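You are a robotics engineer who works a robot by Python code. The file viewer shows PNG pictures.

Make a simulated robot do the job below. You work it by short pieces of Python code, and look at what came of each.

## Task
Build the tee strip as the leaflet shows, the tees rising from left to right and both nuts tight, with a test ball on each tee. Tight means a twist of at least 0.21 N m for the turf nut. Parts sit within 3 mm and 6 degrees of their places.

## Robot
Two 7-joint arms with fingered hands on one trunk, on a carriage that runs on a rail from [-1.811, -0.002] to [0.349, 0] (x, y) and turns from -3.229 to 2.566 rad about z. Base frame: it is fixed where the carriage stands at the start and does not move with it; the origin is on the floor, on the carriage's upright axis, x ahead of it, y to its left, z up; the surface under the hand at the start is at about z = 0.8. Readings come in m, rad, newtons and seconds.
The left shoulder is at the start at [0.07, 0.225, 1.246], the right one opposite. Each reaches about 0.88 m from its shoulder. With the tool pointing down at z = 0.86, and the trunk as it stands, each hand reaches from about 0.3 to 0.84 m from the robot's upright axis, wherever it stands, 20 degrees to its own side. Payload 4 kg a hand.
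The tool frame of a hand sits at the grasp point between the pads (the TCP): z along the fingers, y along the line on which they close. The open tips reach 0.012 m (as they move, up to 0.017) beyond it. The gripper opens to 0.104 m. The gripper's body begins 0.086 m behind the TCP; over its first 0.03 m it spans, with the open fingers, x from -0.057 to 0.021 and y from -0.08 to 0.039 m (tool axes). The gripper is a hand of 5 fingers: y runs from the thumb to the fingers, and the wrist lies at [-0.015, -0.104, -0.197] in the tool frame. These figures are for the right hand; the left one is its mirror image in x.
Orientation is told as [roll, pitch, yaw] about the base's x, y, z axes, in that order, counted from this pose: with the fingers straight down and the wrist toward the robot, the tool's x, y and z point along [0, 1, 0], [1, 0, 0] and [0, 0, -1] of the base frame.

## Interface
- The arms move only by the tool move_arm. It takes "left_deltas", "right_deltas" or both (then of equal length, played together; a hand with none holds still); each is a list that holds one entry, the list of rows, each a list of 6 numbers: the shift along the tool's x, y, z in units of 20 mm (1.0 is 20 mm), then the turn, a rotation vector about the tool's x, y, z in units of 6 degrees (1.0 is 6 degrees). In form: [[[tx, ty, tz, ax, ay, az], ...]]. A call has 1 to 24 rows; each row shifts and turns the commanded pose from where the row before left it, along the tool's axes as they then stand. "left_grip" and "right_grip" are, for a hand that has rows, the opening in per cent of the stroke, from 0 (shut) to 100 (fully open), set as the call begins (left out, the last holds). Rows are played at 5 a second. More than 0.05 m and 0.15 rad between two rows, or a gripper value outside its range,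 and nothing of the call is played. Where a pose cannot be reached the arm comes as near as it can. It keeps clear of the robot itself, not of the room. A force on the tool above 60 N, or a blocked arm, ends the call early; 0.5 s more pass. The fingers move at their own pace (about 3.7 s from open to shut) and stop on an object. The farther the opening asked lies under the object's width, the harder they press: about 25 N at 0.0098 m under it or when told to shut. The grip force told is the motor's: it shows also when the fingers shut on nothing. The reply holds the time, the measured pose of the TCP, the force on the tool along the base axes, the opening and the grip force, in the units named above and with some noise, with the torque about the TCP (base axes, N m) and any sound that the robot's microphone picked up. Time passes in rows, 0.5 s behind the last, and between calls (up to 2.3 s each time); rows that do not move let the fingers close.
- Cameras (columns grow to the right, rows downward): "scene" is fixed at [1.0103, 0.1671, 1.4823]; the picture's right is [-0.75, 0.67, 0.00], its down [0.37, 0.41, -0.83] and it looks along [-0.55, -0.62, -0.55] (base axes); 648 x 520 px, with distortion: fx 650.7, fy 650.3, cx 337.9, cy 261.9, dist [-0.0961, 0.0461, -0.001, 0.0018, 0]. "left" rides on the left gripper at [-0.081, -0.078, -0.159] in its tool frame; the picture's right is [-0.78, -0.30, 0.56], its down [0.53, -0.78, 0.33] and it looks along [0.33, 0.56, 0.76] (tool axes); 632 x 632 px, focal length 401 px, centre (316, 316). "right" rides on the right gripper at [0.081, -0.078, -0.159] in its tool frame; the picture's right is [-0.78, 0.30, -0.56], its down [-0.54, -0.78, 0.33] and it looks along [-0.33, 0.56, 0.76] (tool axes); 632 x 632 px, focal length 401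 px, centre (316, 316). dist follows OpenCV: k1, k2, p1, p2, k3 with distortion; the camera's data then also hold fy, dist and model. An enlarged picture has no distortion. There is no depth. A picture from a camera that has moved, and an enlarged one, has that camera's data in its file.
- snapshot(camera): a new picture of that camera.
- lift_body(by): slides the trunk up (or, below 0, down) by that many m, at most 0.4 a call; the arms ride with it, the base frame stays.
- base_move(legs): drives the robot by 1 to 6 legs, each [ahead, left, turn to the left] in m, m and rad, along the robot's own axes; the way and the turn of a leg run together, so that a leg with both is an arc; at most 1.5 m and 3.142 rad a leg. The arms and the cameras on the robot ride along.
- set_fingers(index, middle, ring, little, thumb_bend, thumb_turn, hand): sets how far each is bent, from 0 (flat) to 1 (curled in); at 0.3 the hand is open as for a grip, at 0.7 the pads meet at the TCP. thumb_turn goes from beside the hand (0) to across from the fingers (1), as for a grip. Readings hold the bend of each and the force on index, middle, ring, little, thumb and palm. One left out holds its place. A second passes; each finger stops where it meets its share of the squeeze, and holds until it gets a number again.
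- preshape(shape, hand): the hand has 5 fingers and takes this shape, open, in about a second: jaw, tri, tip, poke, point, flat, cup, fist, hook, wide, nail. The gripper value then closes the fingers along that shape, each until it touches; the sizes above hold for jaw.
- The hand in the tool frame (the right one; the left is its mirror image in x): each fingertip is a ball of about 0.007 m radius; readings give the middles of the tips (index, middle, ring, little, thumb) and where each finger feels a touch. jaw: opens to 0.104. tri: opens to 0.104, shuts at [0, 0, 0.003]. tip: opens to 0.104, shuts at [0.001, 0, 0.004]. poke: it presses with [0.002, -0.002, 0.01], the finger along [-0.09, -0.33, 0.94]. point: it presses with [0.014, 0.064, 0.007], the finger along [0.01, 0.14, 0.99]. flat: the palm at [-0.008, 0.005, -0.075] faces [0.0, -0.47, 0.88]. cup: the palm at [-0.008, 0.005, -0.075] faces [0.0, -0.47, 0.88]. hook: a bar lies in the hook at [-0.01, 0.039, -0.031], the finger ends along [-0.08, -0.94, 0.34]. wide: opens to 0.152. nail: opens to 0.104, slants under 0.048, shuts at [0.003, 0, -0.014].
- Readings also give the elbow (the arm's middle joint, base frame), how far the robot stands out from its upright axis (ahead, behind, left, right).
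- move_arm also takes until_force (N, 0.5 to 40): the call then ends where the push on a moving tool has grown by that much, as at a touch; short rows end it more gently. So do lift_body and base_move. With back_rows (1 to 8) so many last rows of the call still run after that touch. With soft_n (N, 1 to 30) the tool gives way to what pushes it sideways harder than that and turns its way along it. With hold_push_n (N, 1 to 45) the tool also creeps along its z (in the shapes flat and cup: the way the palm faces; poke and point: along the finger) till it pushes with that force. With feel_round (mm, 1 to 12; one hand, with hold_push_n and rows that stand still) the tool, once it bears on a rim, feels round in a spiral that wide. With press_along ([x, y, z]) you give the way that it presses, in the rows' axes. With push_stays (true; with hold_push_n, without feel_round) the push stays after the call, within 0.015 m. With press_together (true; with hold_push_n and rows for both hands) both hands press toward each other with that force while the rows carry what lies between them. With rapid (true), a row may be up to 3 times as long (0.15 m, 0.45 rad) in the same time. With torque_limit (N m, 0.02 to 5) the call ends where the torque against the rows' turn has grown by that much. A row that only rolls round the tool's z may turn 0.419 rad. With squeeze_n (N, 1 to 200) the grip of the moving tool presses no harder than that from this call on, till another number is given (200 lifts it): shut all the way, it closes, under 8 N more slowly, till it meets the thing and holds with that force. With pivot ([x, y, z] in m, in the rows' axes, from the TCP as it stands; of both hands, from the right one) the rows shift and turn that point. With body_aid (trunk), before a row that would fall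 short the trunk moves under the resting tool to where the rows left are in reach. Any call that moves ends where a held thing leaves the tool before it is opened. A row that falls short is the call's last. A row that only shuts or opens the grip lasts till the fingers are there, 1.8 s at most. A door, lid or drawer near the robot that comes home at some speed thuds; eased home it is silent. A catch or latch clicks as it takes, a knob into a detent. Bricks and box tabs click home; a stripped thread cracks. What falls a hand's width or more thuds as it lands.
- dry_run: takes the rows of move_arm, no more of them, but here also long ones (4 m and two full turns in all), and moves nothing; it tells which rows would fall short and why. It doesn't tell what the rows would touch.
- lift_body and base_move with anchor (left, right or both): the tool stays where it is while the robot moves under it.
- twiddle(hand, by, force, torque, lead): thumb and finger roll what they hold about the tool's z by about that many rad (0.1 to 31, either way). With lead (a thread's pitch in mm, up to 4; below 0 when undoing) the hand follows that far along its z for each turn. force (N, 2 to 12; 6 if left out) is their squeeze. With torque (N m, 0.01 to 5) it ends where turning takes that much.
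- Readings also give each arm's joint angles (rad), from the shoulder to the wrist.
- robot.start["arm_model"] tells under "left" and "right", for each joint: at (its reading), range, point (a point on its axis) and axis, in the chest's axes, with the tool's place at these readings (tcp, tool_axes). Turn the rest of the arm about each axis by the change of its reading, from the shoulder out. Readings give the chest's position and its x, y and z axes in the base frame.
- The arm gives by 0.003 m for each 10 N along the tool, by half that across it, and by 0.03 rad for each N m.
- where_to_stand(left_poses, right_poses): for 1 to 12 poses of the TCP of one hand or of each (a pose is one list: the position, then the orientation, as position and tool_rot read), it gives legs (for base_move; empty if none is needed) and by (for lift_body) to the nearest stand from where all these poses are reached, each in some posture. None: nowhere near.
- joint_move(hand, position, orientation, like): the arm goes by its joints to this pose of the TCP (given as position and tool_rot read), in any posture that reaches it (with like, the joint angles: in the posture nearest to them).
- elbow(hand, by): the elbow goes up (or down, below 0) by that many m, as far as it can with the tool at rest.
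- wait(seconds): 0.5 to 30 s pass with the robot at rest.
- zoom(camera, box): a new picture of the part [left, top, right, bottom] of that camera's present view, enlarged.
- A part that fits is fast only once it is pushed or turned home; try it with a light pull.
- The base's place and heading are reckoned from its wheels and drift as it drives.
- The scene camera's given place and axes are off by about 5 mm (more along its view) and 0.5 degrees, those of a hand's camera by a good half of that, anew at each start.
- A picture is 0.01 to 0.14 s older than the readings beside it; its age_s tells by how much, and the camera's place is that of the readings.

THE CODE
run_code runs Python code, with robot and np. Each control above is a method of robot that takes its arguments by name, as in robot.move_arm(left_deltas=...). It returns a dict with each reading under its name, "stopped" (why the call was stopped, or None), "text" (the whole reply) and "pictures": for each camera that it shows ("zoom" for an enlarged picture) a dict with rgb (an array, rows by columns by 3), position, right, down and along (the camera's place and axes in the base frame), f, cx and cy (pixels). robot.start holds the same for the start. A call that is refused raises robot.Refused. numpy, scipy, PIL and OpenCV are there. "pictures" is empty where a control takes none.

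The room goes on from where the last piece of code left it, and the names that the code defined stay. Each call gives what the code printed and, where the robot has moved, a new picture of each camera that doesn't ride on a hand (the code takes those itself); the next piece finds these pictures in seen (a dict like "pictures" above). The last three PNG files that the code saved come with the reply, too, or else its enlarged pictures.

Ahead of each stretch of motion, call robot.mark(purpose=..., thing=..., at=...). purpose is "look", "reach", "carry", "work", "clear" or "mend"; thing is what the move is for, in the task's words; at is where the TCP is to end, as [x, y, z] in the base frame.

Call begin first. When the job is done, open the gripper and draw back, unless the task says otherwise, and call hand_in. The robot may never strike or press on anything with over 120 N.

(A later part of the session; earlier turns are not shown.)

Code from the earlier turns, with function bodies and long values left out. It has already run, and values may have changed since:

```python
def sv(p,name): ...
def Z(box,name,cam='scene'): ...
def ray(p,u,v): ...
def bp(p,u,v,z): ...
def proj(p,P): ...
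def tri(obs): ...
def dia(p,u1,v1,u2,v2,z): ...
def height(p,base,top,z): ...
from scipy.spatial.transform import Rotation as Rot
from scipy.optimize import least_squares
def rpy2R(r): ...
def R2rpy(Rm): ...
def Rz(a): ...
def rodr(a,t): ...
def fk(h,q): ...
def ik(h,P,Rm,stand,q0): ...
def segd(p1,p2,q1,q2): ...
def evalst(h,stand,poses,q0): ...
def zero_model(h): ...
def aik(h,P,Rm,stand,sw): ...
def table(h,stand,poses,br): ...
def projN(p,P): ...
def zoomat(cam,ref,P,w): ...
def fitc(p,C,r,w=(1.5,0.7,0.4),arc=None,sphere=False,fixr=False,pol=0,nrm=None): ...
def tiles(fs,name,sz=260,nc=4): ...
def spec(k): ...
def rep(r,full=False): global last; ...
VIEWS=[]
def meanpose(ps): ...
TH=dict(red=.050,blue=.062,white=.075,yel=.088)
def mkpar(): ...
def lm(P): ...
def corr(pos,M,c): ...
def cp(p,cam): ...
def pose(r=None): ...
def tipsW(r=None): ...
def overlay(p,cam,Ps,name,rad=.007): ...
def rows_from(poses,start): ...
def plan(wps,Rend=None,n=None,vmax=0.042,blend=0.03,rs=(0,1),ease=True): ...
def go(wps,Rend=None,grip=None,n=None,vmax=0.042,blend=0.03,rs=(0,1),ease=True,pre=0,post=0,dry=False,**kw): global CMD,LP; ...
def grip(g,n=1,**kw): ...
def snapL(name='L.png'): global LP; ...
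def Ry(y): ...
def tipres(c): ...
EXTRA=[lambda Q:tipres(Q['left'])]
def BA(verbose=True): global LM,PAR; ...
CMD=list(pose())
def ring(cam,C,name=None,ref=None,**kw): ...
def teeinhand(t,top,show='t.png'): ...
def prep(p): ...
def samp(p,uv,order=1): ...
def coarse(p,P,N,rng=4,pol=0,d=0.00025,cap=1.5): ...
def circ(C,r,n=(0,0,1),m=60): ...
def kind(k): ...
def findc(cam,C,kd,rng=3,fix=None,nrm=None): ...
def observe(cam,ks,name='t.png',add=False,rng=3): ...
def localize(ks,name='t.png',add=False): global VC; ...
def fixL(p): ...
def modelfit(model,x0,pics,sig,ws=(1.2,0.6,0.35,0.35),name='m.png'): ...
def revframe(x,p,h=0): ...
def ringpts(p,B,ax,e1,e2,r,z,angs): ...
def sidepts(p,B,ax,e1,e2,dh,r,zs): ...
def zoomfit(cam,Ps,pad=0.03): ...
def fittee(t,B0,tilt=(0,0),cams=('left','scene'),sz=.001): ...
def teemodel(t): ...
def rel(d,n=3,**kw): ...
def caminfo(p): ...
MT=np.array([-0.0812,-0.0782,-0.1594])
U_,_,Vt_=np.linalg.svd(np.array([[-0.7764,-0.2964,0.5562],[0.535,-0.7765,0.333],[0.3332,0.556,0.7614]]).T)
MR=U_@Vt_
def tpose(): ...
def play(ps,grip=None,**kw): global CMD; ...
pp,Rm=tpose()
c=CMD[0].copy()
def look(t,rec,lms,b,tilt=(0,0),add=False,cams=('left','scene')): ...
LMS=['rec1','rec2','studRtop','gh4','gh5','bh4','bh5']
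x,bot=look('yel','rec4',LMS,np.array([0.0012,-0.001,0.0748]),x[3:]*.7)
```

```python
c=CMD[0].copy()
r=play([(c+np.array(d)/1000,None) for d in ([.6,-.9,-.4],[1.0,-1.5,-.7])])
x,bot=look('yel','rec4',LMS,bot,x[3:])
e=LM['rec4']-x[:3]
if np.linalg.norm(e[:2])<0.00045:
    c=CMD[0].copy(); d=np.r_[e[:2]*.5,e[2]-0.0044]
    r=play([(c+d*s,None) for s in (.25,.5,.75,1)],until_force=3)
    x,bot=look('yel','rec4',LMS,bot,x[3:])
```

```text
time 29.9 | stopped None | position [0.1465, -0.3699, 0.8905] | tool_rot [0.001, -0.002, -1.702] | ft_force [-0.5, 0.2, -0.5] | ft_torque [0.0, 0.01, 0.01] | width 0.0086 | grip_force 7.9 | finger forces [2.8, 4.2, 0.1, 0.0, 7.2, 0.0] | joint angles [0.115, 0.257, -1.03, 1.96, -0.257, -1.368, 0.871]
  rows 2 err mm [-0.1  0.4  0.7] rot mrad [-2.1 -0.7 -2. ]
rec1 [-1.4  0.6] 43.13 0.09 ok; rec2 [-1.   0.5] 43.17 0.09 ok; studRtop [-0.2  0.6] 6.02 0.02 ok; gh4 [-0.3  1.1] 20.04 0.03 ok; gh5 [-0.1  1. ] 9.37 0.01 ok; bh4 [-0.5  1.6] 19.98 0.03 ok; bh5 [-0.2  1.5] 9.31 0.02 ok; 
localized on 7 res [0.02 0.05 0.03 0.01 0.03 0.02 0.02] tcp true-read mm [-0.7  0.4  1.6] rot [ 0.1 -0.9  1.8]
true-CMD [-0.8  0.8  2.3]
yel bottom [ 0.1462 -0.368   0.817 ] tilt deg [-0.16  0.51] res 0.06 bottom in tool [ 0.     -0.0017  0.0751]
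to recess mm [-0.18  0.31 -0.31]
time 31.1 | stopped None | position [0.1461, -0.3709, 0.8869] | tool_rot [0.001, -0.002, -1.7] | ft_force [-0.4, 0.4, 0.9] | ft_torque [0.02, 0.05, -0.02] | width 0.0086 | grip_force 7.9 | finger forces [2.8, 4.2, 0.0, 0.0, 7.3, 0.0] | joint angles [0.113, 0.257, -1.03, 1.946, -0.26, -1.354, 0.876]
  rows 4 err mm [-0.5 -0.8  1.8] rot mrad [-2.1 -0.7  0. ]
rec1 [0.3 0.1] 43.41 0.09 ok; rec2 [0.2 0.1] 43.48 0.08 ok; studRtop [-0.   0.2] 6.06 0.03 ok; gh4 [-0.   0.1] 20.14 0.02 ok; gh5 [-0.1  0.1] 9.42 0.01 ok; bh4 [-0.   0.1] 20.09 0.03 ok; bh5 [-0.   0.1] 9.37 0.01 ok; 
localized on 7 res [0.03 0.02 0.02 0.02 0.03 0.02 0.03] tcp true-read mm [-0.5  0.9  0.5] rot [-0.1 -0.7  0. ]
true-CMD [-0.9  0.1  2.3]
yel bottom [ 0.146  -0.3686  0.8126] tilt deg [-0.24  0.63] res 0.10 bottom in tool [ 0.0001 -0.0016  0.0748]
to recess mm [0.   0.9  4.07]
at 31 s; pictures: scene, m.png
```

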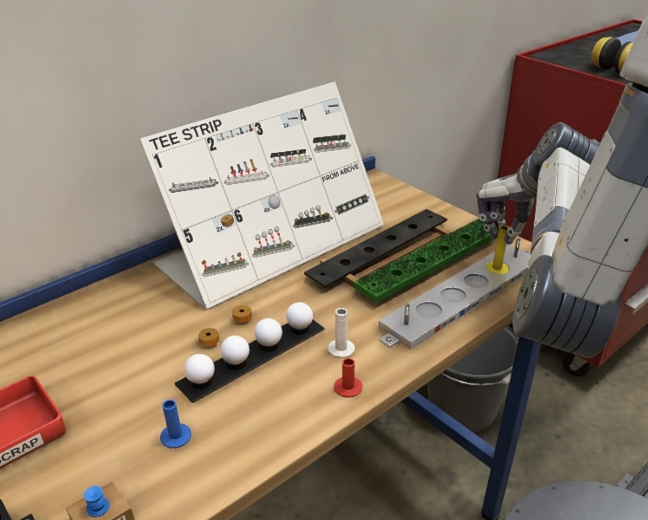

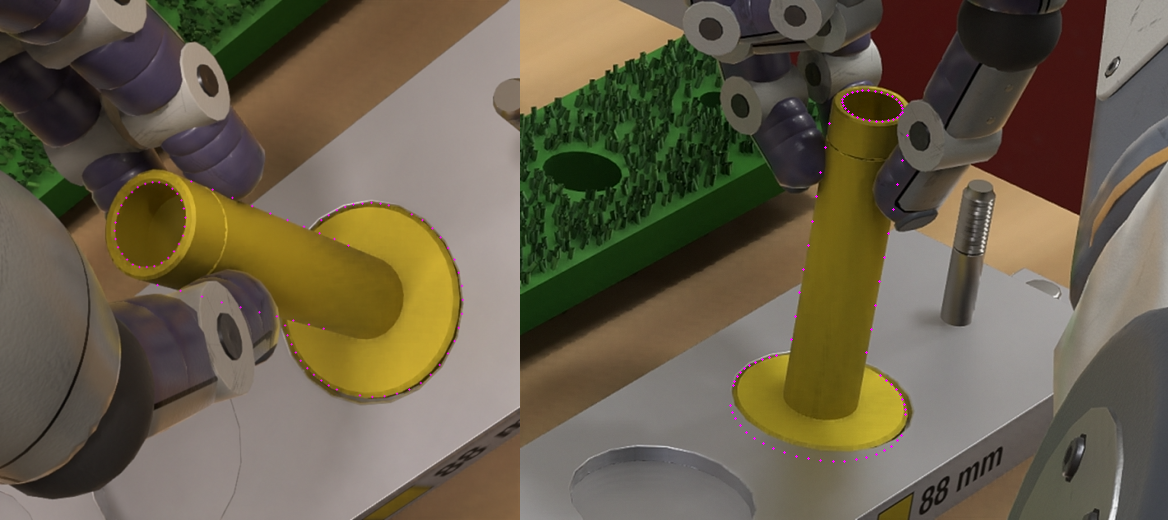

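```python
import inspect
def BA(verbose=True):
    global PAR,LM
    P=mkpar(); data=[]
    for i,(cam,fr,F) in enumerate(VIEWS):
        if not F: continue
        pos,M=meanpose([f['p'] for f in F.values()])
        ks=list(F); d=np.array([np.r_[(F[k]['uv']-[F[k]['p']['cx'],F[k]['p']['cy']])/F[k]['p']['f'],1] for k in ks]); d/=np.linalg.norm(d,axis=1)[:,None]
        sg=np.array([0.0003 if k.endswith('fl') else 0.00012 for k in ks])
        if cam=='left':P['v%d'%i]=np.zeros(6)
        data.append((i,cam,pos,M,ks,d,sg))
    P.update({k:v.copy() for k,v in PAR.items() if k in P})
    keys=list(P);sz=np.cumsum([0]+[len(P[k]) for k in keys])
    def un(x):return {k:x[sz[j]:sz[j+1]] for j,k in enumerate(keys)}
    def f(x,det=False):
        Q=un(x);Lm=lm(Q);res=[]
        for i,cam,pos,M,ks,d,sg in data:
            p_,M_=corr(pos,M,Q[cam])
            if cam=='left':
                p_,M_=corr(p_,M_,Q['v%d'%i]);res.append(Q['v%d'%i]/np.r_[[.0007]*3,[.0008]*3])
            q=(np.array([Lm[k] for k in ks])-p_)@M_; e=q-d*np.sum(q*d,1)[:,None]; res.append((e/sg[:,None]).ravel())
            if det: 
                n=np.linalg.norm(e,axis=1)*1000; print(i,cam,len(ks),'rms %.2f max %.2f %s'%(np.sqrt((n**2).mean()),n.max(),ks[n.argmax()]), (Q['v%d'%i]*1000).round(1) if cam=='left' else '')
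        res+=[Q['scene']/np.r_[.007,.007,.012,[.01]*3],Q['right']/np.r_[[.004]*3,[.007]*3],Q['left']/np.r_[[.003]*3,[.005]*3],Q['dtop']/.0005]+[g(Q) for g in EXTRA]
        return np.concatenate(res)
    so=least_squares(f,np.concatenate([P[k] for k in keys]),x_scale=1e-3,loss='soft_l1',f_scale=2)
    PAR=un(so.x);LM=lm(PAR); sd=un(np.sqrt(np.diag(np.linalg.inv(so.jac.T@so.jac))))
    if verbose:
        f(so.x,True)
        for k in ('zt','base','left'):print(k,(PAR[k]*1000).round(1),'+-',(sd[k]*1000).round(1))
BA()
localize(LMS,name=None); OFFB=tpose()[0]-CMD[0]; print('OFF',OFFB*1000)
observe('scene',['whitetop','redtop','bluetop'],name=None)
TOFF=np.array([0.0008,-0.0012,-0.013])
OFFP=OFFB+[0.0008,0.001,-0.0008]
Rg=Ry(-1.4); G=LM['whitetop']-Rg@TOFF-OFFP
c=CMD[0].copy()
robot.mark(purpose='clear',thing='yellow tee',at=(c+[0,0,0.05]).tolist())
r=play([(c+[0,0.0005,-0.0003],None)]*2,grip=36)
robot.mark(purpose='reach',thing='white tee',at=G.tolist())
r=go([CMD[0]+[0,0,0.065],G+[0,0,0.075],G],Rg,blend=0.04)
snapL()
PICK=['nut1','nut2','ball1','ball2','ball3','ball4','bh0','gh0','studLtop']
localize(PICK,add=True); pp,Rm=tpose(); print('true-CMD',(pp-CMD[0])*1000)
f=findc('left',LM['whitetop'],'top',fix=fixL); print(f['C'],f['ok'],Rm.T@(f['C']-pp))
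```

```text
0 scene 32 rms 0.06 max 0.10 bh4 
1 right 23 rms 0.04 max 0.06 bluefl 
2 left 7 rms 0.06 max 0.13 bh5 [ 0.3  0.6  0.4 -0.2  0.2 -0.1]
3 left 11 rms 0.04 max 0.08 bluefl [ 0.1 -0.9 -0.9  0.3  0.1  1. ]
4 left 6 rms 0.02 max 0.03 nut2 [ 0.  -0.3  0.2  0.2  0.1  0.1]
5 left 4 rms 0.02 max 0.03 nut1 [-0.4  1.   0.2 -0.4 -0.2 -0.1]
6 left 7 rms 0.03 max 0.05 studRtop [ 0.8  0.1  0.1 -0.2  0.6 -0.2]
7 left 7 rms 0.04 max 0.07 studRtop [-0.4  0.3  0.5  0.7 -0.2  0.1]
8 left 7 rms 0.04 max 0.07 studRtop [-0.5 -0.9 -0.7 -0.2 -0.5 -0.9]
zt [799.5] +- [1.5]
base [ 239.8 -368.7    0.4  815.7] +- [0.9 1.1 1.3 1.4]
left [-0.5  0.   0.2  1.8  2.  -0.4] +- [0.7 0.6 1.7 1.  0.9 1.1]
rec1 [-0.3  0.1] 43.41 0.09 ok; rec2 [-0.3  0.1] 43.46 0.08 ok; studRtop [-0.4  0. ] 6.05 0.02 ok; gh4 [-0.3 -0. ] 20.14 0.03 ok; gh5 [-0.4 -0.1] 9.42 0.01 ok; bh4 [-0.3 -0.1] 20.09 0.03 ok; bh5 [-0.3 -0.1] 9.36 0.02 ok; 
localized on 7 res [0.01 0.02 0.01 0.01 0.01 0.   0.01] tcp true-read mm [-0.2  1.   0.6] rot [ 0.5 -1.3 -0.5]
OFF [-0.6345  0.2434  2.3852]
whitetop [ 0.  -0.1] 13.78 0.03 ok; redtop [0. 0.] 13.8 0.01 ok; bluetop [ 0. -0.] 13.82 0.01 ok; 
time 32.6 | stopped None | position [0.1481, -0.3699, 0.8874] | tool_rot [-0.001, -0.002, -1.702] | ft_force [1.1, 0.6, 0.7] | ft_torque [0.01, -0.01, 0.01] | width 0.0379 | grip_force 0.0 | finger forces [0.1, 0.1, 0.1, 0.0, 0.0, 0.1] | joint angles [0.112, 0.26, -1.03, 1.95, -0.26, -1.354, 0.876]
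  rows 2 err mm [ 1.5 -0.3  2.6] rot mrad [-1.9  1.3 -2. ]
time 36.2 | stopped None | position [0.4943, -0.4086, 0.8591] | tool_rot [-0.007, 0.001, -1.4] | ft_force [0.5, -0.1, -0.3] | ft_torque [0.0, 0.0, 0.01] | width 0.0379 | grip_force 0.1 | finger forces [0.0, 0.1, 0.1, 0.0, 0.0, 0.0] | joint angles [-0.127, 0.873, -0.447, 1.894, 0.22, -0.862, 0.866]
  rows 16 err mm [ 0.7 -0.9 -0.8] rot mrad [-0.2  7.1  0. ]
nut1 [-0.8 -3. ] 8.28 0.11 NO; nut2 [0.1 0.9] 8.52 0.01 ok; ball1 [-0.6  2.2] 42.69 0.15 NO; ball2 [ 4.2 -4.1] 42.51 0.13 NO; ball3 [0.4 0.9] 42.67 0.1 NO; ball4 [0.2 0.6] 42.91 0.04 ok; bh0 [0.1 0.7] 9.41 0.02 ok; gh0 [-0.   0.7] 9.45 0.01 ok; studLtop [-0.1  0.7] 6.04 0.01 ok; 
localized on 5 res [0.02 0.03 0.02 0.03 0.01] tcp true-read mm [-1.   0.4  0.9] rot [-0.8  0.6  0.6]
true-CMD [-0.3056 -0.4646  0.0407]
[ 0.4944 -0.4052  0.8745] True [ 0.0015 -0.0028 -0.0146]
at 36 s; pictures: scene, L.png, t.png
```

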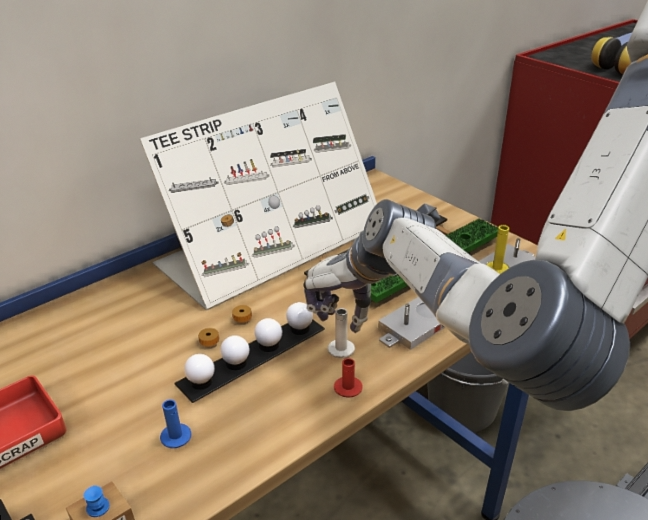

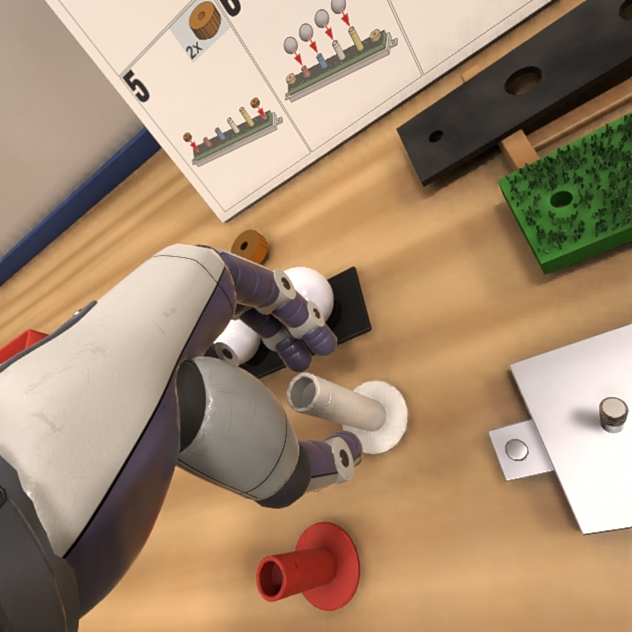

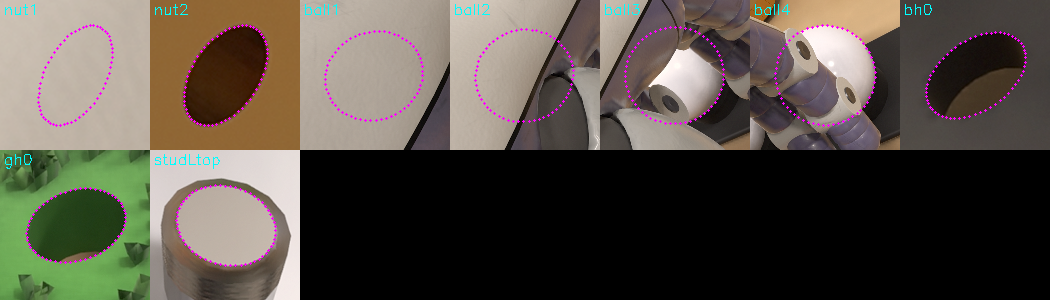

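```python
def closetee(t):
    pp,Rm=tpose(); f=findc('left',LM[t+'top'],'top',fix=fixL); e=Rm.T@(f['C']-pp); assert f['ok'] and np.linalg.norm((e-TOFF)[:2])<0.005
    d=Rm@np.r_[(e-TOFF)[:2],0]; c=CMD[0]+d
    r=play([(c,None)]*2,grip=0,squeeze_n=8)
    assert r['left_width']>0.006 and r['left_finger forces'][4]>2
    return np.array([0.0008,-0.0025,e[2]+TH[t]])
def carrytee(t,name,rec,bot,yaw,zc):
    Rp=Ry(yaw); H=LM[rec]+[0,0,0.004]-Rp@bot-np.array([-0.0006,0.0008,0.0018])
    robot.mark(purpose='carry',thing=name,at=(H-[0,0,0.008]).tolist())
    return go([np.r_[CMD[0][:2],zc+bot[2]],np.r_[H[:2],zc+bot[2]],H],Rp,blend=0.05)
bot=closetee('white')
snapL(None); localize(['nut2','bh0','gh0','studLtop','redtop'],name=None); pp,Rm=tpose(); x=fittee('white',pp+Rm@bot); bot=Rm.T@(x[:3]-pp)
assert np.linalg.norm(x[3:])<0.05
r=carrytee('white','white tee','rec3',bot,-1.65,0.885)
x,bot=look('white','rec3',['rec1','studRtop','gh3','gh4','gh5','bh4','bh5'],bot,add=True); sv(LP,'L.png')
```

```text
time 37.0 | stopped None | position [0.4939, -0.4063, 0.86] | tool_rot [-0.007, 0.001, -1.4] | ft_force [-0.5, 0.3, -0.4] | ft_torque [-0.02, -0.03, -0.01] | width 0.016 | grip_force 0.0 | finger forces [0.1, 0.1, 0.1, 0.0, 0.0, 0.1] | joint angles [-0.129, 0.887, -0.457, 1.899, 0.213, -0.857, 0.887]
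  rows 2 err mm [-0.2 -0.3  0.1] rot mrad [-0.2  7.1  0. ]
Traceback (most recent call last):
  File "code37", line 12, in <module>
    bot=closetee('white')
  File "code37", line 6, in closetee
    assert r['left_width']>0.006 and r['left_finger forces'][4]>2
           ^^^^^^^^^^^^^^^^^^^^^^^^^^^^^^^^^^^^^^^^^^^^^^^^^^^^^^
AssertionError
at 37 s; pictures: scene, 278_zoom.png
```

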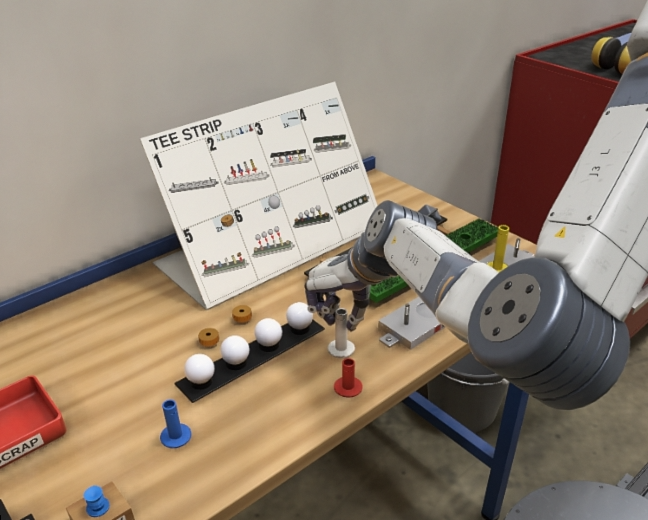

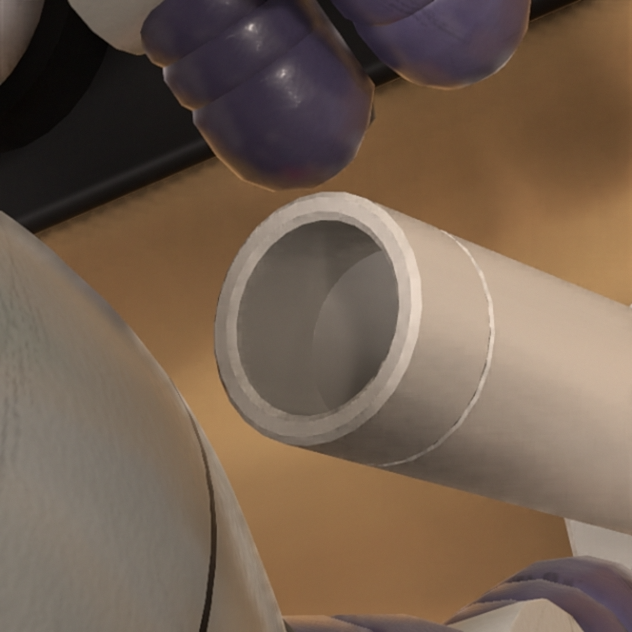

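```python
r=grip(0,n=2)
assert r['left_width']>0.006 and r['left_finger forces'][4]>2
bot=np.array([0.0008,-0.0025,-0.0146+TH['white']])
snapL(None); localize(['nut2','bh0','gh0','studLtop','redtop'],name=None); pp,Rm=tpose(); x=fittee('white',pp+Rm@bot); bot=Rm.T@(x[:3]-pp)
assert np.linalg.norm(x[3:])<0.05
r=carrytee('white','white tee','rec3',bot,-1.65,0.885)
x,bot=look('white','rec3',['rec1','studRtop','gh3','gh4','gh5','bh4','bh5'],bot,add=True); sv(LP,'L.png')
```

```text
time 38.0 | stopped None | position [0.4939, -0.4065, 0.8602] | tool_rot [-0.007, -0.001, -1.4] | ft_force [-0.4, 0.5, -0.1] | ft_torque [-0.03, -0.02, -0.02] | width 0.0091 | grip_force 5.6 | finger forces [2.0, 4.0, 0.0, 0.0, 5.7, 0.0] | joint angles [-0.129, 0.887, -0.457, 1.899, 0.213, -0.857, 0.885]
  tips [[-0.0089, 0.0112, 0.0043], [0.0084, 0.0103, 0.0036], [0.0258, -0.0074, -0.0605], [0.0356, -0.0081, -0.0655], [-0.0009, -0.0149, 0.0025]]
nut2 [-0.1  1.6] 8.49 0.01 ok; bh0 [0.4 1.4] 9.39 0.02 ok; gh0 [0.3 1.2] 9.43 0.01 ok; studLtop [0.2 0.9] 6.02 0.01 ok; redtop [0. 1.] 13.84 0.02 ok; 
localized on 5 res [0.02 0.03 0.03 0.02 0.02] tcp true-read mm [-0.2  0.6  0.7] rot [-0.3 -0.   0.5]
white bottom [ 0.4937 -0.4046  0.7998] tilt deg [0.4 0.1] res 0.06 bottom in tool [ 0.0006 -0.0013  0.0612]
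time 41.4 | stopped None | position [0.2088, -0.3703, 0.8801] | tool_rot [-0.001, -0.004, -1.65] | ft_force [-0.8, 0.5, 0.2] | ft_torque [0.0, -0.01, 0.0] | width 0.0091 | grip_force 6.9 | finger forces [2.5, 5.5, 0.1, 0.1, 7.9, 0.0] | joint angles [0.052, 0.398, -0.935, 2.023, -0.215, -1.293, 0.883]
  rows 15 err mm [0.2 0.5 1. ] rot mrad [-3.9  1.3 -0. ]
rec1 [-0.7  0.5] 43.04 0.13 NO; studRtop [0.6 0.4] 6.0 0.02 ok; gh3 [0.2 1. ] 20.01 0.03 ok; gh4 [0.5 0.9] 20.02 0.03 ok; gh5 [0.8 0.8] 9.37 0.01 ok; bh4 [0.5 1.5] 19.98 0.04 ok; bh5 [0.8 1.4] 9.33 0.02 ok; 
localized on 6 res [0.   0.03 0.01 0.01 0.01 0.02] tcp true-read mm [-0.3  0.4  1.3] rot [ 0.2 -3.1  0.6]
true-CMD [-0.1  0.9  2.3]
white bottom [ 0.2092 -0.368   0.8203] tilt deg [ 0.43 -0.58] res 0.06 bottom in tool [ 0.0004 -0.0022  0.0611]
to recess mm [-0.46 -0.69 -4.59]
at 41 s; pictures: scene, m.png, L.png
```

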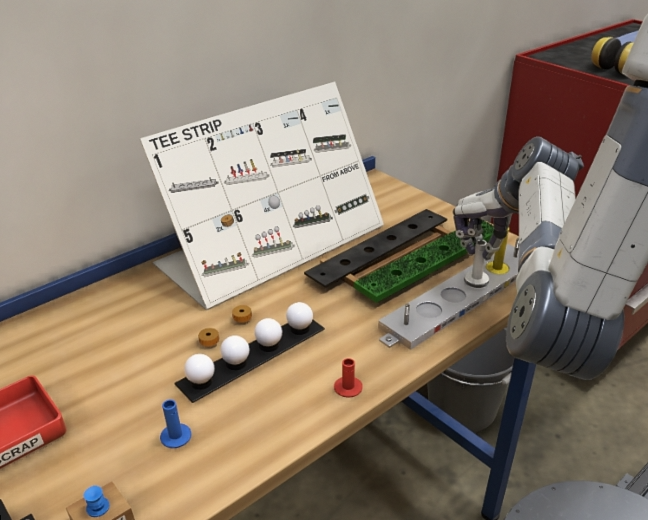

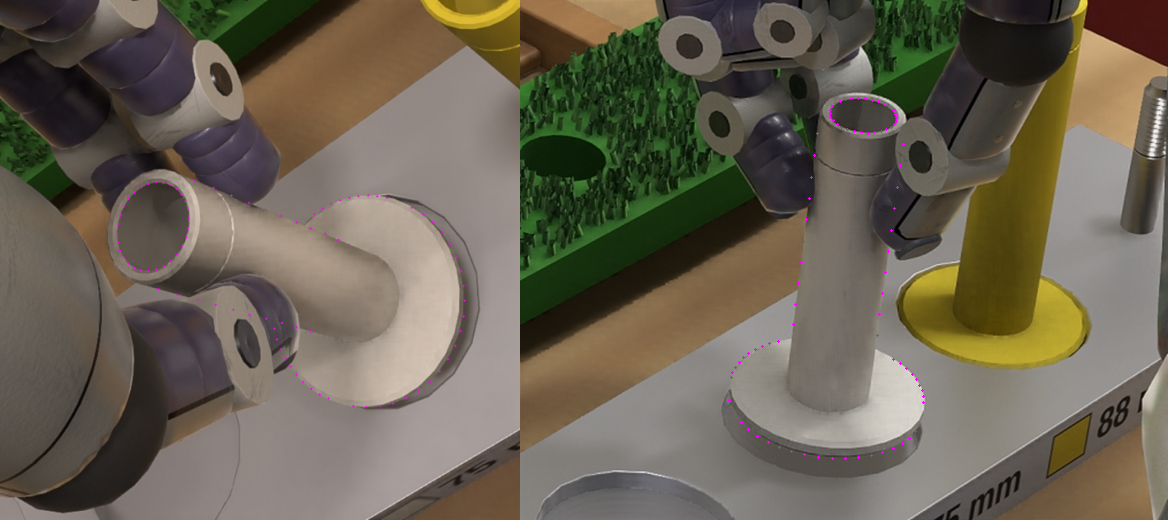

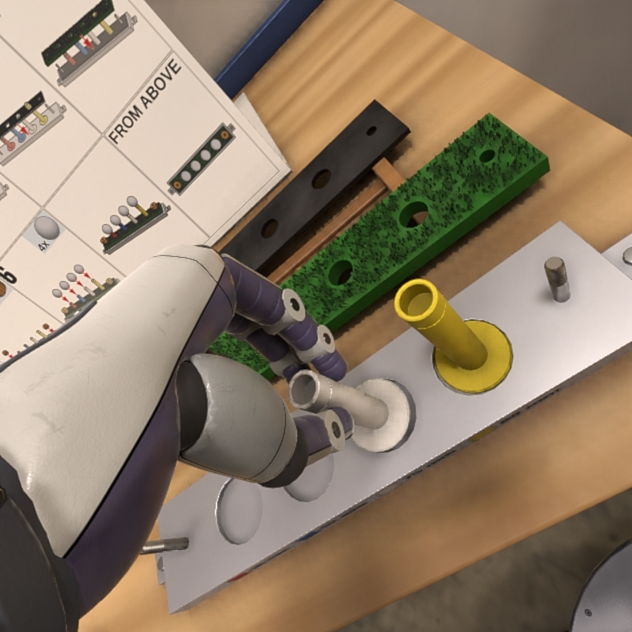

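```python
def seat(t,rec,lms,x,bot,cams=('left','scene')):
    for it in range(3):
        e=LM[rec]-x[:3]
        if np.linalg.norm(e[:2])<0.00045 and e[2]>-0.002: break
        c=CMD[0].copy(); d=np.r_[e[:2]*.8,min(0,e[2]+0.0009)]
        play([(c+d*s,None) for s in (.55,1)])
        x,bot=look(t,rec,lms,bot,x[3:],cams=cams)
    e=LM[rec]-x[:3]
    assert np.linalg.norm(e[:2])<0.0006
    c=CMD[0].copy(); d=np.r_[e[:2]*.6,e[2]-0.0043]
    play([(c+np.r_[d[:2],d[2]*s],None) for s in (.3,.65,1)],until_force=3)
    return look(t,rec,lms,bot,x[3:],cams=cams)
LMS=['studRtop','gh3','gh4','gh5','bh3','bh4','bh5']
x,bot=seat('white','rec3',LMS,x,bot)
```

```text
time 42.1 | stopped None | position [0.2074, -0.3701, 0.8771] | tool_rot [-0.001, -0.006, -1.65] | ft_force [-0.7, -0.5, -0.6] | ft_torque [0.02, -0.08, 0.04] | width 0.0082 | grip_force 6.3 | finger forces [1.7, 4.4, 0.0, 0.1, 6.3, 0.1] | joint angles [0.051, 0.393, -0.937, 2.012, -0.22, -1.283, 0.887]
  rows 2 err mm [-0.9  1.2  1.7] rot mrad [-5.9  1.5 -0. ]
studRtop [-0.3  1.7] 6.04 0.02 ok; gh3 [-0.4  1.6] 20.13 0.03 ok; gh4 [-0.4  1.6] 20.14 0.03 ok; gh5 [-0.4  1.6] 9.42 0.01 ok; bh3 [-0.4  1.4] 20.1 0.04 ok; bh4 [-0.4  1.5] 20.12 0.03 ok; bh5 [-0.5  1.5] 9.39 0.01 ok; 
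localized on 7 res [0.03 0.02 0.01 0.   0.02 0.01 0.02] tcp true-read mm [-0.2  0.   1.3] rot [ 0.9 -1.6  0.7]
true-CMD [-1.   1.3  3. ]
white bottom [ 0.2084 -0.3691  0.8169] tilt deg [0.02 0.62] res 0.07 bottom in tool [ 0.001  -0.0013  0.0614]
to recess mm [ 0.38  0.47 -1.2 ]
time 42.8 | stopped None | position [0.2075, -0.3693, 0.8755] | tool_rot [-0.001, -0.006, -1.65] | ft_force [0.4, -0.2, 0.6] | ft_torque [0.01, -0.03, -0.03] | width 0.0082 | grip_force 5.5 | finger forces [1.6, 4.4, 0.0, 0.1, 6.2, 0.0] | joint angles [0.047, 0.396, -0.937, 2.011, -0.222, -1.279, 0.888]
  rows 2 err mm [-1.1  1.6  0.4] rot mrad [-5.9  1.5 -0. ]
studRtop [ 1.  -0.2] 6.02 0.02 ok; gh3 [ 0.6 -0.1] 20.08 0.03 ok; gh4 [ 0.8 -0.1] 20.09 0.03 ok; gh5 [ 0.9 -0. ] 9.4 0.01 ok; bh3 [ 0.5 -0.1] 20.05 0.04 ok; bh4 [ 0.6 -0. ] 20.06 0.03 ok; bh5 [0.7 0.1] 9.36 0.02 ok; 
localized on 7 res [0.01 0.01 0.01 0.01 0.03 0.01 0.01] tcp true-read mm [ 0.5 -0.1  1.6] rot [ 1.  -1.4  0.4]
true-CMD [-0.6  1.5  2. ]
white bottom [ 0.209  -0.3684  0.8162] tilt deg [0.11 0.55] res 0.08 bottom in tool [ 0.0009 -0.0014  0.0609]
to recess mm [-0.24 -0.25 -0.45]
time 43.7 | stopped None | position [0.2082, -0.369, 0.8719] | tool_rot [-0.001, -0.006, -1.65] | ft_force [0.2, 0.5, -0.5] | ft_torque [0.03, 0.01, 0.02] | width 0.0082 | grip_force 5.9 | finger forces [1.6, 4.5, 0.0, 0.0, 6.2, 0.0] | joint angles [0.045, 0.394, -0.937, 1.998, -0.225, -1.267, 0.892]
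  rows 3 err mm [-0.2  2.1  1.5] rot mrad [-5.9  1.5 -0. ]
studRtop [-1.  -0.1] 6.05 0.02 ok; gh3 [-1. -0.] 20.12 0.03 ok; gh4 [-1.  -0.1] 20.15 0.03 ok; gh5 [-1.  -0.3] 9.44 0.01 ok; bh3 [-0.9  0.1] 20.04 0.05 ok; bh4 [-0.9 -0. ] 20.09 0.04 ok; bh5 [-0.9 -0.2] 9.39 0.01 ok; 
localized on 7 res [0.01 0.   0.   0.02 0.02 0.01 0.02] tcp true-read mm [ 0.  -0.4  1.2] rot [ 1.5 -1.8  0.6]
true-CMD [-0.2  1.7  2.7]
white bottom [ 0.2091 -0.3695  0.8116] tilt deg [0.24 1.46] res 0.10 bottom in tool [ 0.0008 -0.0002  0.0614]
to recess mm [-0.33  0.82  4.1 ]
at 44 s; pictures: scene, m.png
```

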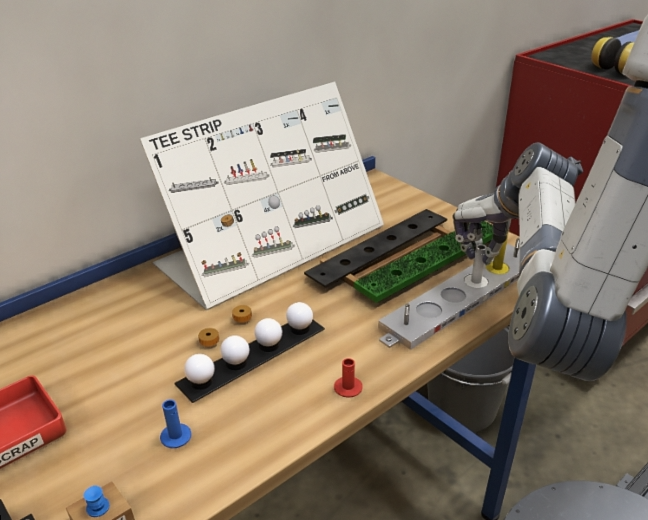

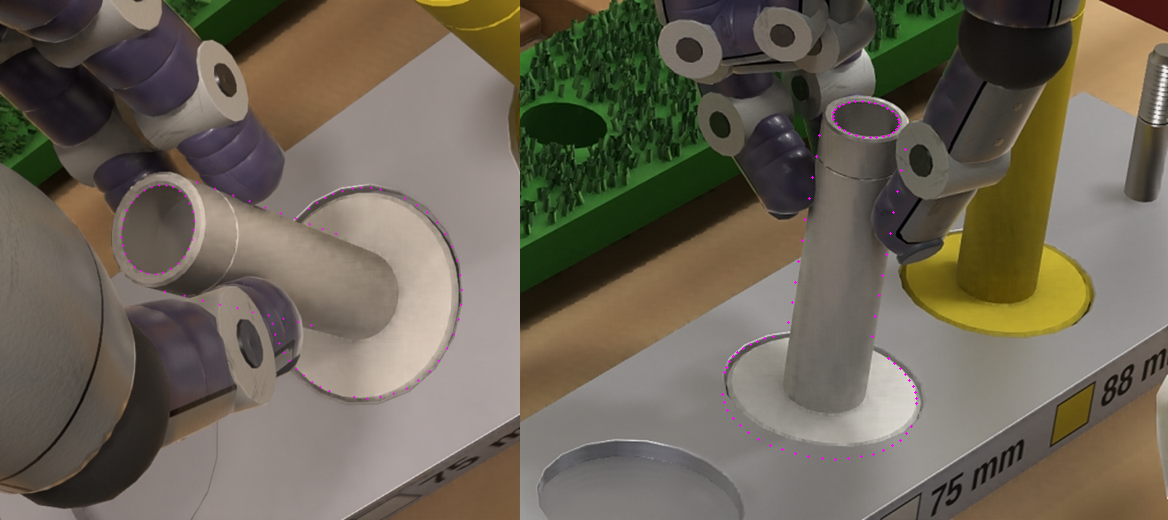

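```python
def totee(prev,t,name,yaw,off):
    global Rg,G
    Rg=Ry(yaw); G=LM[t+'top']-Rg@TOFF-np.array(off)
    robot.mark(purpose='clear',thing=prev,at=(CMD[0]+[0,0,0.05]).tolist())
    grip(36)
    robot.mark(purpose='reach',thing=name,at=G.tolist())
    zc=max(CMD[0][2]+0.055,0.91)
    go([np.r_[CMD[0][:2],zc],np.r_[G[:2],zc-0.005],G],Rg,blend=0.04)
    snapL()
totee('white tee','blue','blue tee',-1.1,[0,0.0005,0.0005])
observe('left',['bluetop','nut1','ball1','ball2','nut2'],name=None)
localize(['bluetop','nut1','ball1','ball2','nut2'],add=True); pp,Rm=tpose(); print('true-CMD',(pp-CMD[0])*1000, Rm.T@(LM['bluetop']-pp))
```

```text
time 45.3 | stopped None | position [0.2081, -0.3689, 0.872] | tool_rot [-0.001, -0.006, -1.65] | ft_force [-0.2, 0.8, -0.4] | ft_torque [-0.01, -0.01, 0.03] | width 0.0373 | grip_force 0.0 | finger forces [0.0, 0.0, 0.0, 0.0, 0.1, 0.1] | joint angles [0.045, 0.394, -0.937, 1.998, -0.225, -1.267, 0.892]
  tips [[-0.0093, 0.026, 0.0048], [0.009, 0.0268, 0.0043], [0.0251, -0.0072, -0.057], [0.0372, -0.008, -0.0631], [0.0003, -0.0268, 0.0026]]
time 49.8 | stopped None | position [0.7778, -0.4234, 0.8462] | tool_rot [-0.001, 0.004, -1.102] | ft_force [1.3, 0.4, 0.5] | ft_torque [0.04, -0.01, 0.02] | width 0.0373 | grip_force 0.0 | finger forces [0.0, 0.0, 0.0, 0.1, 0.0, 0.1] | joint angles [0.072, 1.094, -0.473, 1.203, 0.885, -0.464, 0.497]
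  rows 20 err mm [-2.1 -1.2 -1.8] rot mrad [ 3.1  2.7 -2. ]
bluetop [-1.2  0.3] 13.75 0.02 ok; ball1 [-0.4  0.6] 42.65 0.02 ok; 
bluetop [-1.2  0.3] 13.75 0.01 ok; ball1 [-0.4  0.6] 42.65 0.02 ok; 
localized on 2 res [0.02 0.01] tcp true-read mm [0.2 0.2 0.6] rot [ 0.6 -0.7  0.5]
true-CMD [-1.9328 -1.0414 -1.189 ] [ 0.0032 -0.0018 -0.0147]
at 50 s; pictures: scene, L.png, t.png
```

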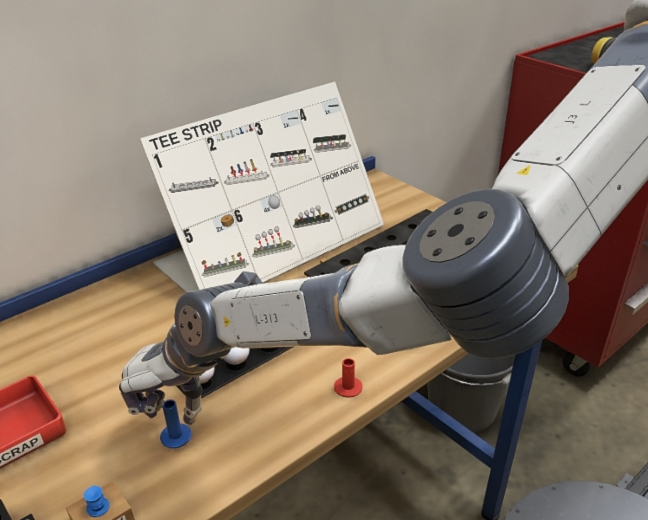

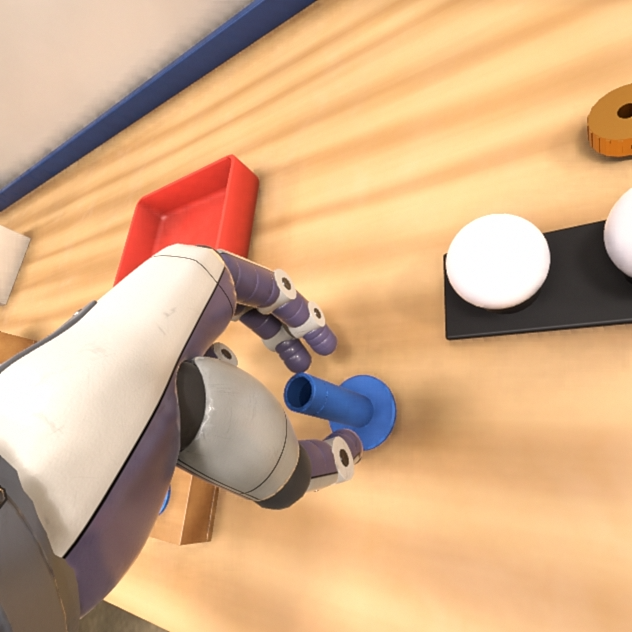

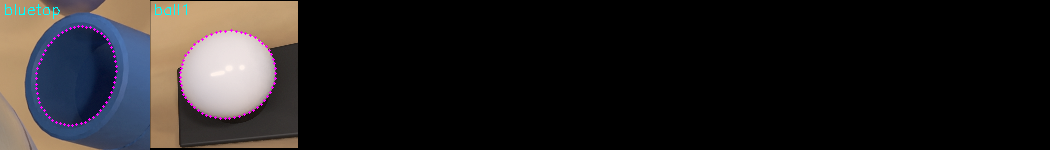

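```python
def closetee(t):
    pp,Rm=tpose(); f=findc('left',LM[t+'top'],'top',fix=fixL); e=Rm.T@(f['C']-pp); assert f['ok'] and np.linalg.norm((e-TOFF)[:2])<0.005
    d=Rm@np.r_[(e-TOFF)[:2],0]; c=CMD[0]+d*0.85
    r=play([(c,None)]*7,grip=0,squeeze_n=8)
    assert r['left_width']>0.006 and r['left_finger forces'][4]>2
    return np.array([0.0008,-0.0017,e[2]+TH[t]])
bot=closetee('blue')
snapL(None); localize(['ball1'],name=None); pp,Rm=tpose(); x=fittee('blue',pp+Rm@bot,cams=('left',)); 
assert np.linalg.norm(x[3:])<0.06
r=carrytee('blue','blue tee','rec2',bot-[0,0,0.001],-1.6,0.876)
LMS=['gh2','gh3','gh4','bh2','bh3','bh4','bh5']
x,bot=look('blue','rec2',LMS,bot,add=True); sv(LP,'L.png')
```

```text
time 51.6 | stopped None | position [0.7805, -0.4214, 0.8477] | tool_rot [-0.001, 0.002, -1.102] | ft_force [1.2, 0.0, 1.2] | ft_torque [-0.02, -0.01, 0.02] | width 0.0082 | grip_force 8.0 | finger forces [3.9, 4.1, 0.0, 0.0, 8.1, 0.0] | joint angles [0.068, 1.1, -0.473, 1.201, 0.895, -0.457, 0.49]
  rows 7 err mm [-1.  -0.6 -0.3] rot mrad [ 1.3  1.8 -2. ]
ball1 [1.5 0.3] 42.69 0.02 ok; 
localized on 1 res [0.01] tcp true-read mm [ 0.2 -0.2 -0.8] rot [2.5 0.5 0.9]
blue bottom [ 0.7797 -0.4192  0.7983] tilt deg [-0.53 -0.54] res 0.04 bottom in tool [ 0.0003 -0.0024  0.0486]
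time 55.7 | stopped None | position [0.2711, -0.3695, 0.8664] | tool_rot [-0.004, -0.004, -1.602] | ft_force [0.2, -0.1, -0.6] | ft_torque [0.03, -0.04, 0.03] | width 0.0079 | grip_force 7.7 | finger forces [4.7, 3.7, 0.0, 0.0, 8.0, 0.0] | joint angles [-0.009, 0.536, -0.841, 2.042, -0.157, -1.183, 0.911]
  rows 18 err mm [0.6 1.6 2.1] rot mrad [-3.9  4.1 -2. ]
gh2 [0.2 1.2] 19.98 0.03 ok; gh3 [0.6 1.1] 20.01 0.03 ok; gh4 [0.9 1.1] 20.04 0.03 ok; bh2 [-0.2  1.8] 19.94 0.03 ok; bh3 [0.2 1.7] 19.96 0.04 ok; bh4 [0.6 1.7] 19.99 0.04 ok; bh5 [0.9 1.6] 9.35 0.02 ok; 
localized on 7 res [0.02 0.03 0.01 0.04 0.   0.01 0.02] tcp true-read mm [-0.2 -0.1  0.4] rot [-0.3 -1.6 -0.1]
true-CMD [0.4 1.5 2.5]
blue bottom [ 0.2704 -0.3666  0.8184] tilt deg [-0.16 -0.1 ] res 0.07 bottom in tool [-0.0005 -0.0032  0.0483]
to recess mm [ 0.36 -2.02 -2.69]
at 56 s; pictures: scene, m.png, L.png
```

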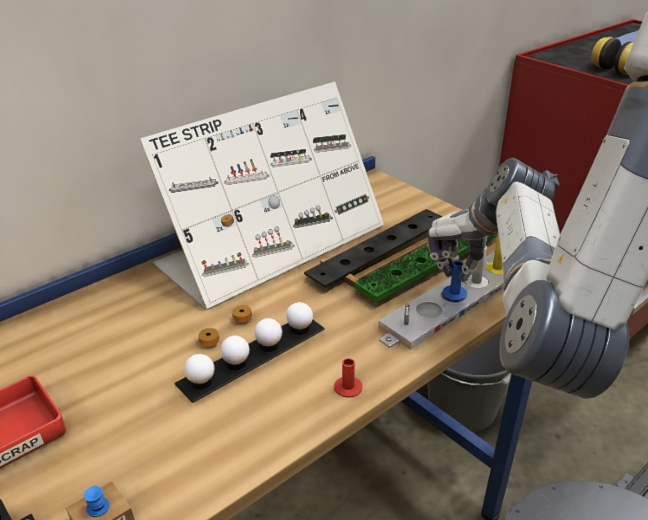

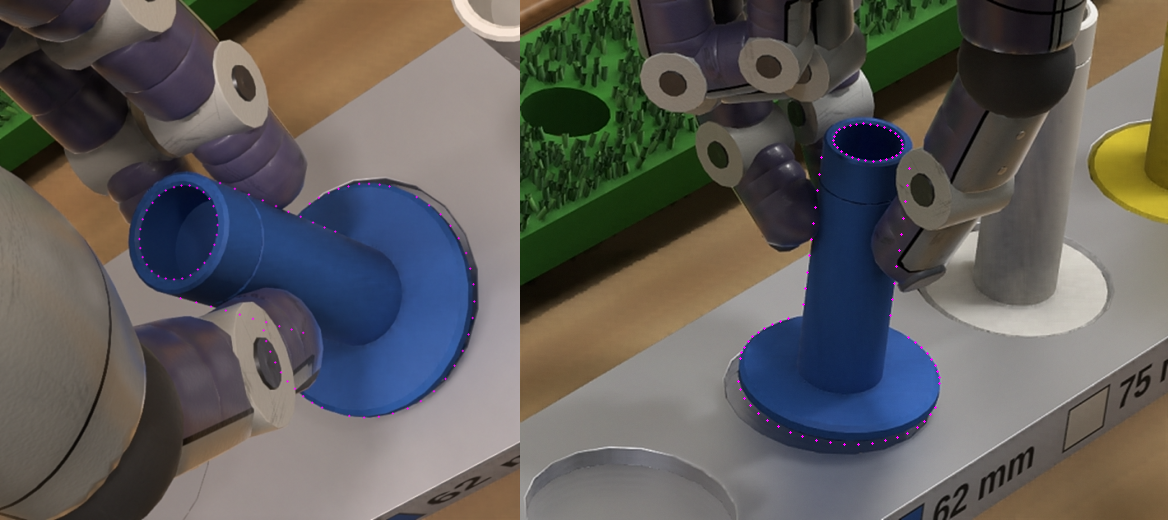

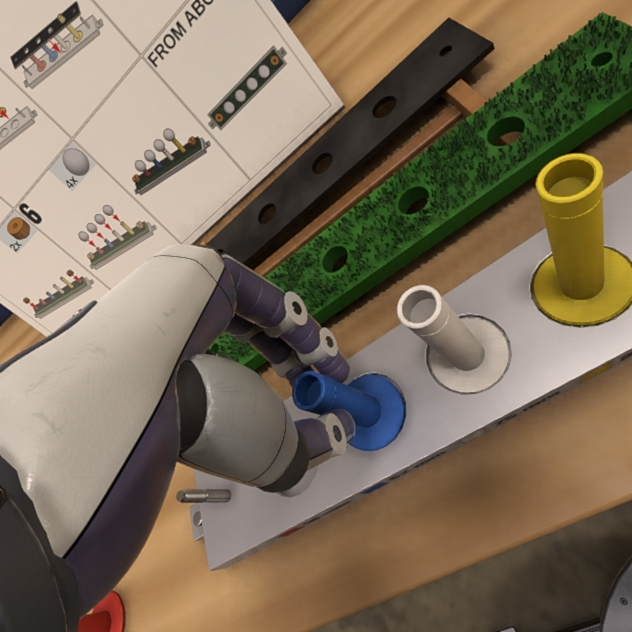

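```python
x,bot=seat('blue','rec2',LMS,x,bot)
```

```text
time 56.4 | stopped None | position [0.2711, -0.3716, 0.8645] | tool_rot [-0.004, -0.005, -1.602] | ft_force [0.3, -0.1, -0.7] | ft_torque [-0.01, -0.02, 0.01] | width 0.0079 | grip_force 7.8 | finger forces [4.8, 3.8, 0.0, 0.1, 7.9, 0.0] | joint angles [-0.007, 0.534, -0.841, 2.033, -0.155, -1.176, 0.911]
  rows 2 err mm [0.3 1.1 2. ] rot mrad [-4.9  4.1 -2. ]
gh2 [0.3 1.2] 20.04 0.03 ok; gh3 [0.5 1.1] 20.06 0.03 ok; gh4 [0.7 1.1] 20.07 0.03 ok; bh2 [0.2 1.5] 20.0 0.04 ok; bh3 [0.4 1.5] 20.0 0.04 ok; bh4 [0.6 1.5] 20.02 0.03 ok; bh5 [0.9 1.5] 9.36 0.02 ok; 
localized on 7 res [0.01 0.01 0.01 0.02 0.01 0.01 0.01] tcp true-read mm [-0.1  0.5  0.5] rot [ 0.7 -0.6  0. ]
true-CMD [0.2 1.6 2.5]
blue bottom [ 0.2699 -0.3684  0.8167] tilt deg [0.49 0.18] res 0.06 bottom in tool [-0.001  -0.0029  0.0482]
to recess mm [ 0.88 -0.28 -0.99]
time 57.2 | stopped None | position [0.272, -0.372, 0.8639] | tool_rot [-0.006, -0.004, -1.602] | ft_force [0.4, -0.4, -0.4] | ft_torque [-0.01, -0.01, -0.04] | width 0.0079 | grip_force 7.7 | finger forces [4.8, 3.9, 0.1, 0.0, 7.9, 0.0] | joint angles [-0.007, 0.536, -0.84, 2.032, -0.154, -1.175, 0.911]
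  rows 2 err mm [0.5 1.  1.5] rot mrad [-3.8  6.1 -2. ]
gh2 [0.8 0.8] 20.06 0.03 ok; gh3 [1.  0.8] 20.06 0.02 ok; gh4 [1.3 0.8] 20.06 0.03 ok; bh2 [0.8 1. ] 20.04 0.04 ok; bh3 [1.  1.1] 20.01 0.04 ok; bh4 [1.2 1.2] 20.02 0.03 ok; bh5 [1.5 1.3] 9.36 0.02 ok; 
localized on 7 res [0.01 0.01 0.01 0.02 0.01 0.01 0.02] tcp true-read mm [-0.5  0.6  0.8] rot [-0.1 -2.6  0.1]
true-CMD [-0.   1.6  2.3]
blue bottom [ 0.2702 -0.3683  0.8165] tilt deg [0.56 0.09] res 0.09 bottom in tool [-0.0012 -0.0032  0.0482]
to recess mm [ 0.57 -0.32 -0.77]
time 57.6 | stopped None | position [0.2721, -0.3722, 0.8639] | tool_rot [-0.004, -0.004, -1.602] | ft_force [-0.2, 0.4, -0.6] | ft_torque [0.0, 0.02, 0.02] | width 0.0079 | grip_force 8.0 | finger forces [4.8, 3.7, 0.1, 0.0, 7.9, 0.1] | joint angles [-0.007, 0.536, -0.84, 2.032, -0.154, -1.175, 0.911]
  rows 2 err mm [0.1 1.  1.5] rot mrad [-3.9  4.1 -2. ]
gh2 [0.8 0.7] 20.06 0.03 ok; gh3 [1.1 0.7] 20.06 0.03 ok; gh4 [1.3 0.8] 20.05 0.03 ok; bh2 [0.8 0.9] 20.03 0.05 ok; bh3 [1. 1.] 20.01 0.04 ok; bh4 [1.2 1.1] 20.02 0.03 ok; bh5 [1.5 1.2] 9.35 0.02 ok; 
localized on 7 res [0.01 0.01 0.01 0.02 0.01 0.01 0.02] tcp true-read mm [-0.5  0.7  0.8] rot [-0.3 -0.8  0.2]
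true-CMD [-0.4  1.7  2.4]
blue bottom [ 0.2705 -0.3688  0.8164] tilt deg [0.47 0.16] res 0.06 bottom in tool [-0.001  -0.003   0.0484]
to recess mm [ 0.22  0.11 -0.62]
time 58.7 | stopped None | position [0.2711, -0.3728, 0.8602] | tool_rot [-0.004, -0.004, -1.602] | ft_force [0.4, 0.7, 0.3] | ft_torque [0.03, -0.03, -0.01] | width 0.0078 | grip_force 7.5 | finger forces [4.3, 4.2, 0.1, 0.0, 8.0, 0.0] | joint angles [-0.007, 0.531, -0.841, 2.016, -0.159, -1.162, 0.913]
  rows 3 err mm [-1.   0.3  2.7] rot mrad [-3.9  4.1 -2. ]
gh2 [-0.   0.7] 20.02 0.03 ok; gh3 [0.2 0.8] 20.03 0.02 ok; gh4 [0.5 0.8] 20.05 0.03 ok; bh2 [-0.3  1.3] 19.97 0.04 ok; bh3 [-0.   1.3] 19.96 0.04 ok; bh4 [0.3 1.4] 19.99 0.03 ok; bh5 [0.6 1.4] 9.35 0.02 ok; 
localized on 7 res [0.01 0.01 0.01 0.02 0.   0.   0.01] tcp true-read mm [ 0.1  0.6 -0.2] rot [ 0.4 -0.6  0.2]
true-CMD [-0.9  0.9  2.5]
blue bottom [ 0.2703 -0.3695  0.8117] tilt deg [0.59 0.31] res 0.09 bottom in tool [-0.0008 -0.0029  0.0483]
to recess mm [0.45 0.83 4.06]
at 59 s; pictures: scene, m.png
```

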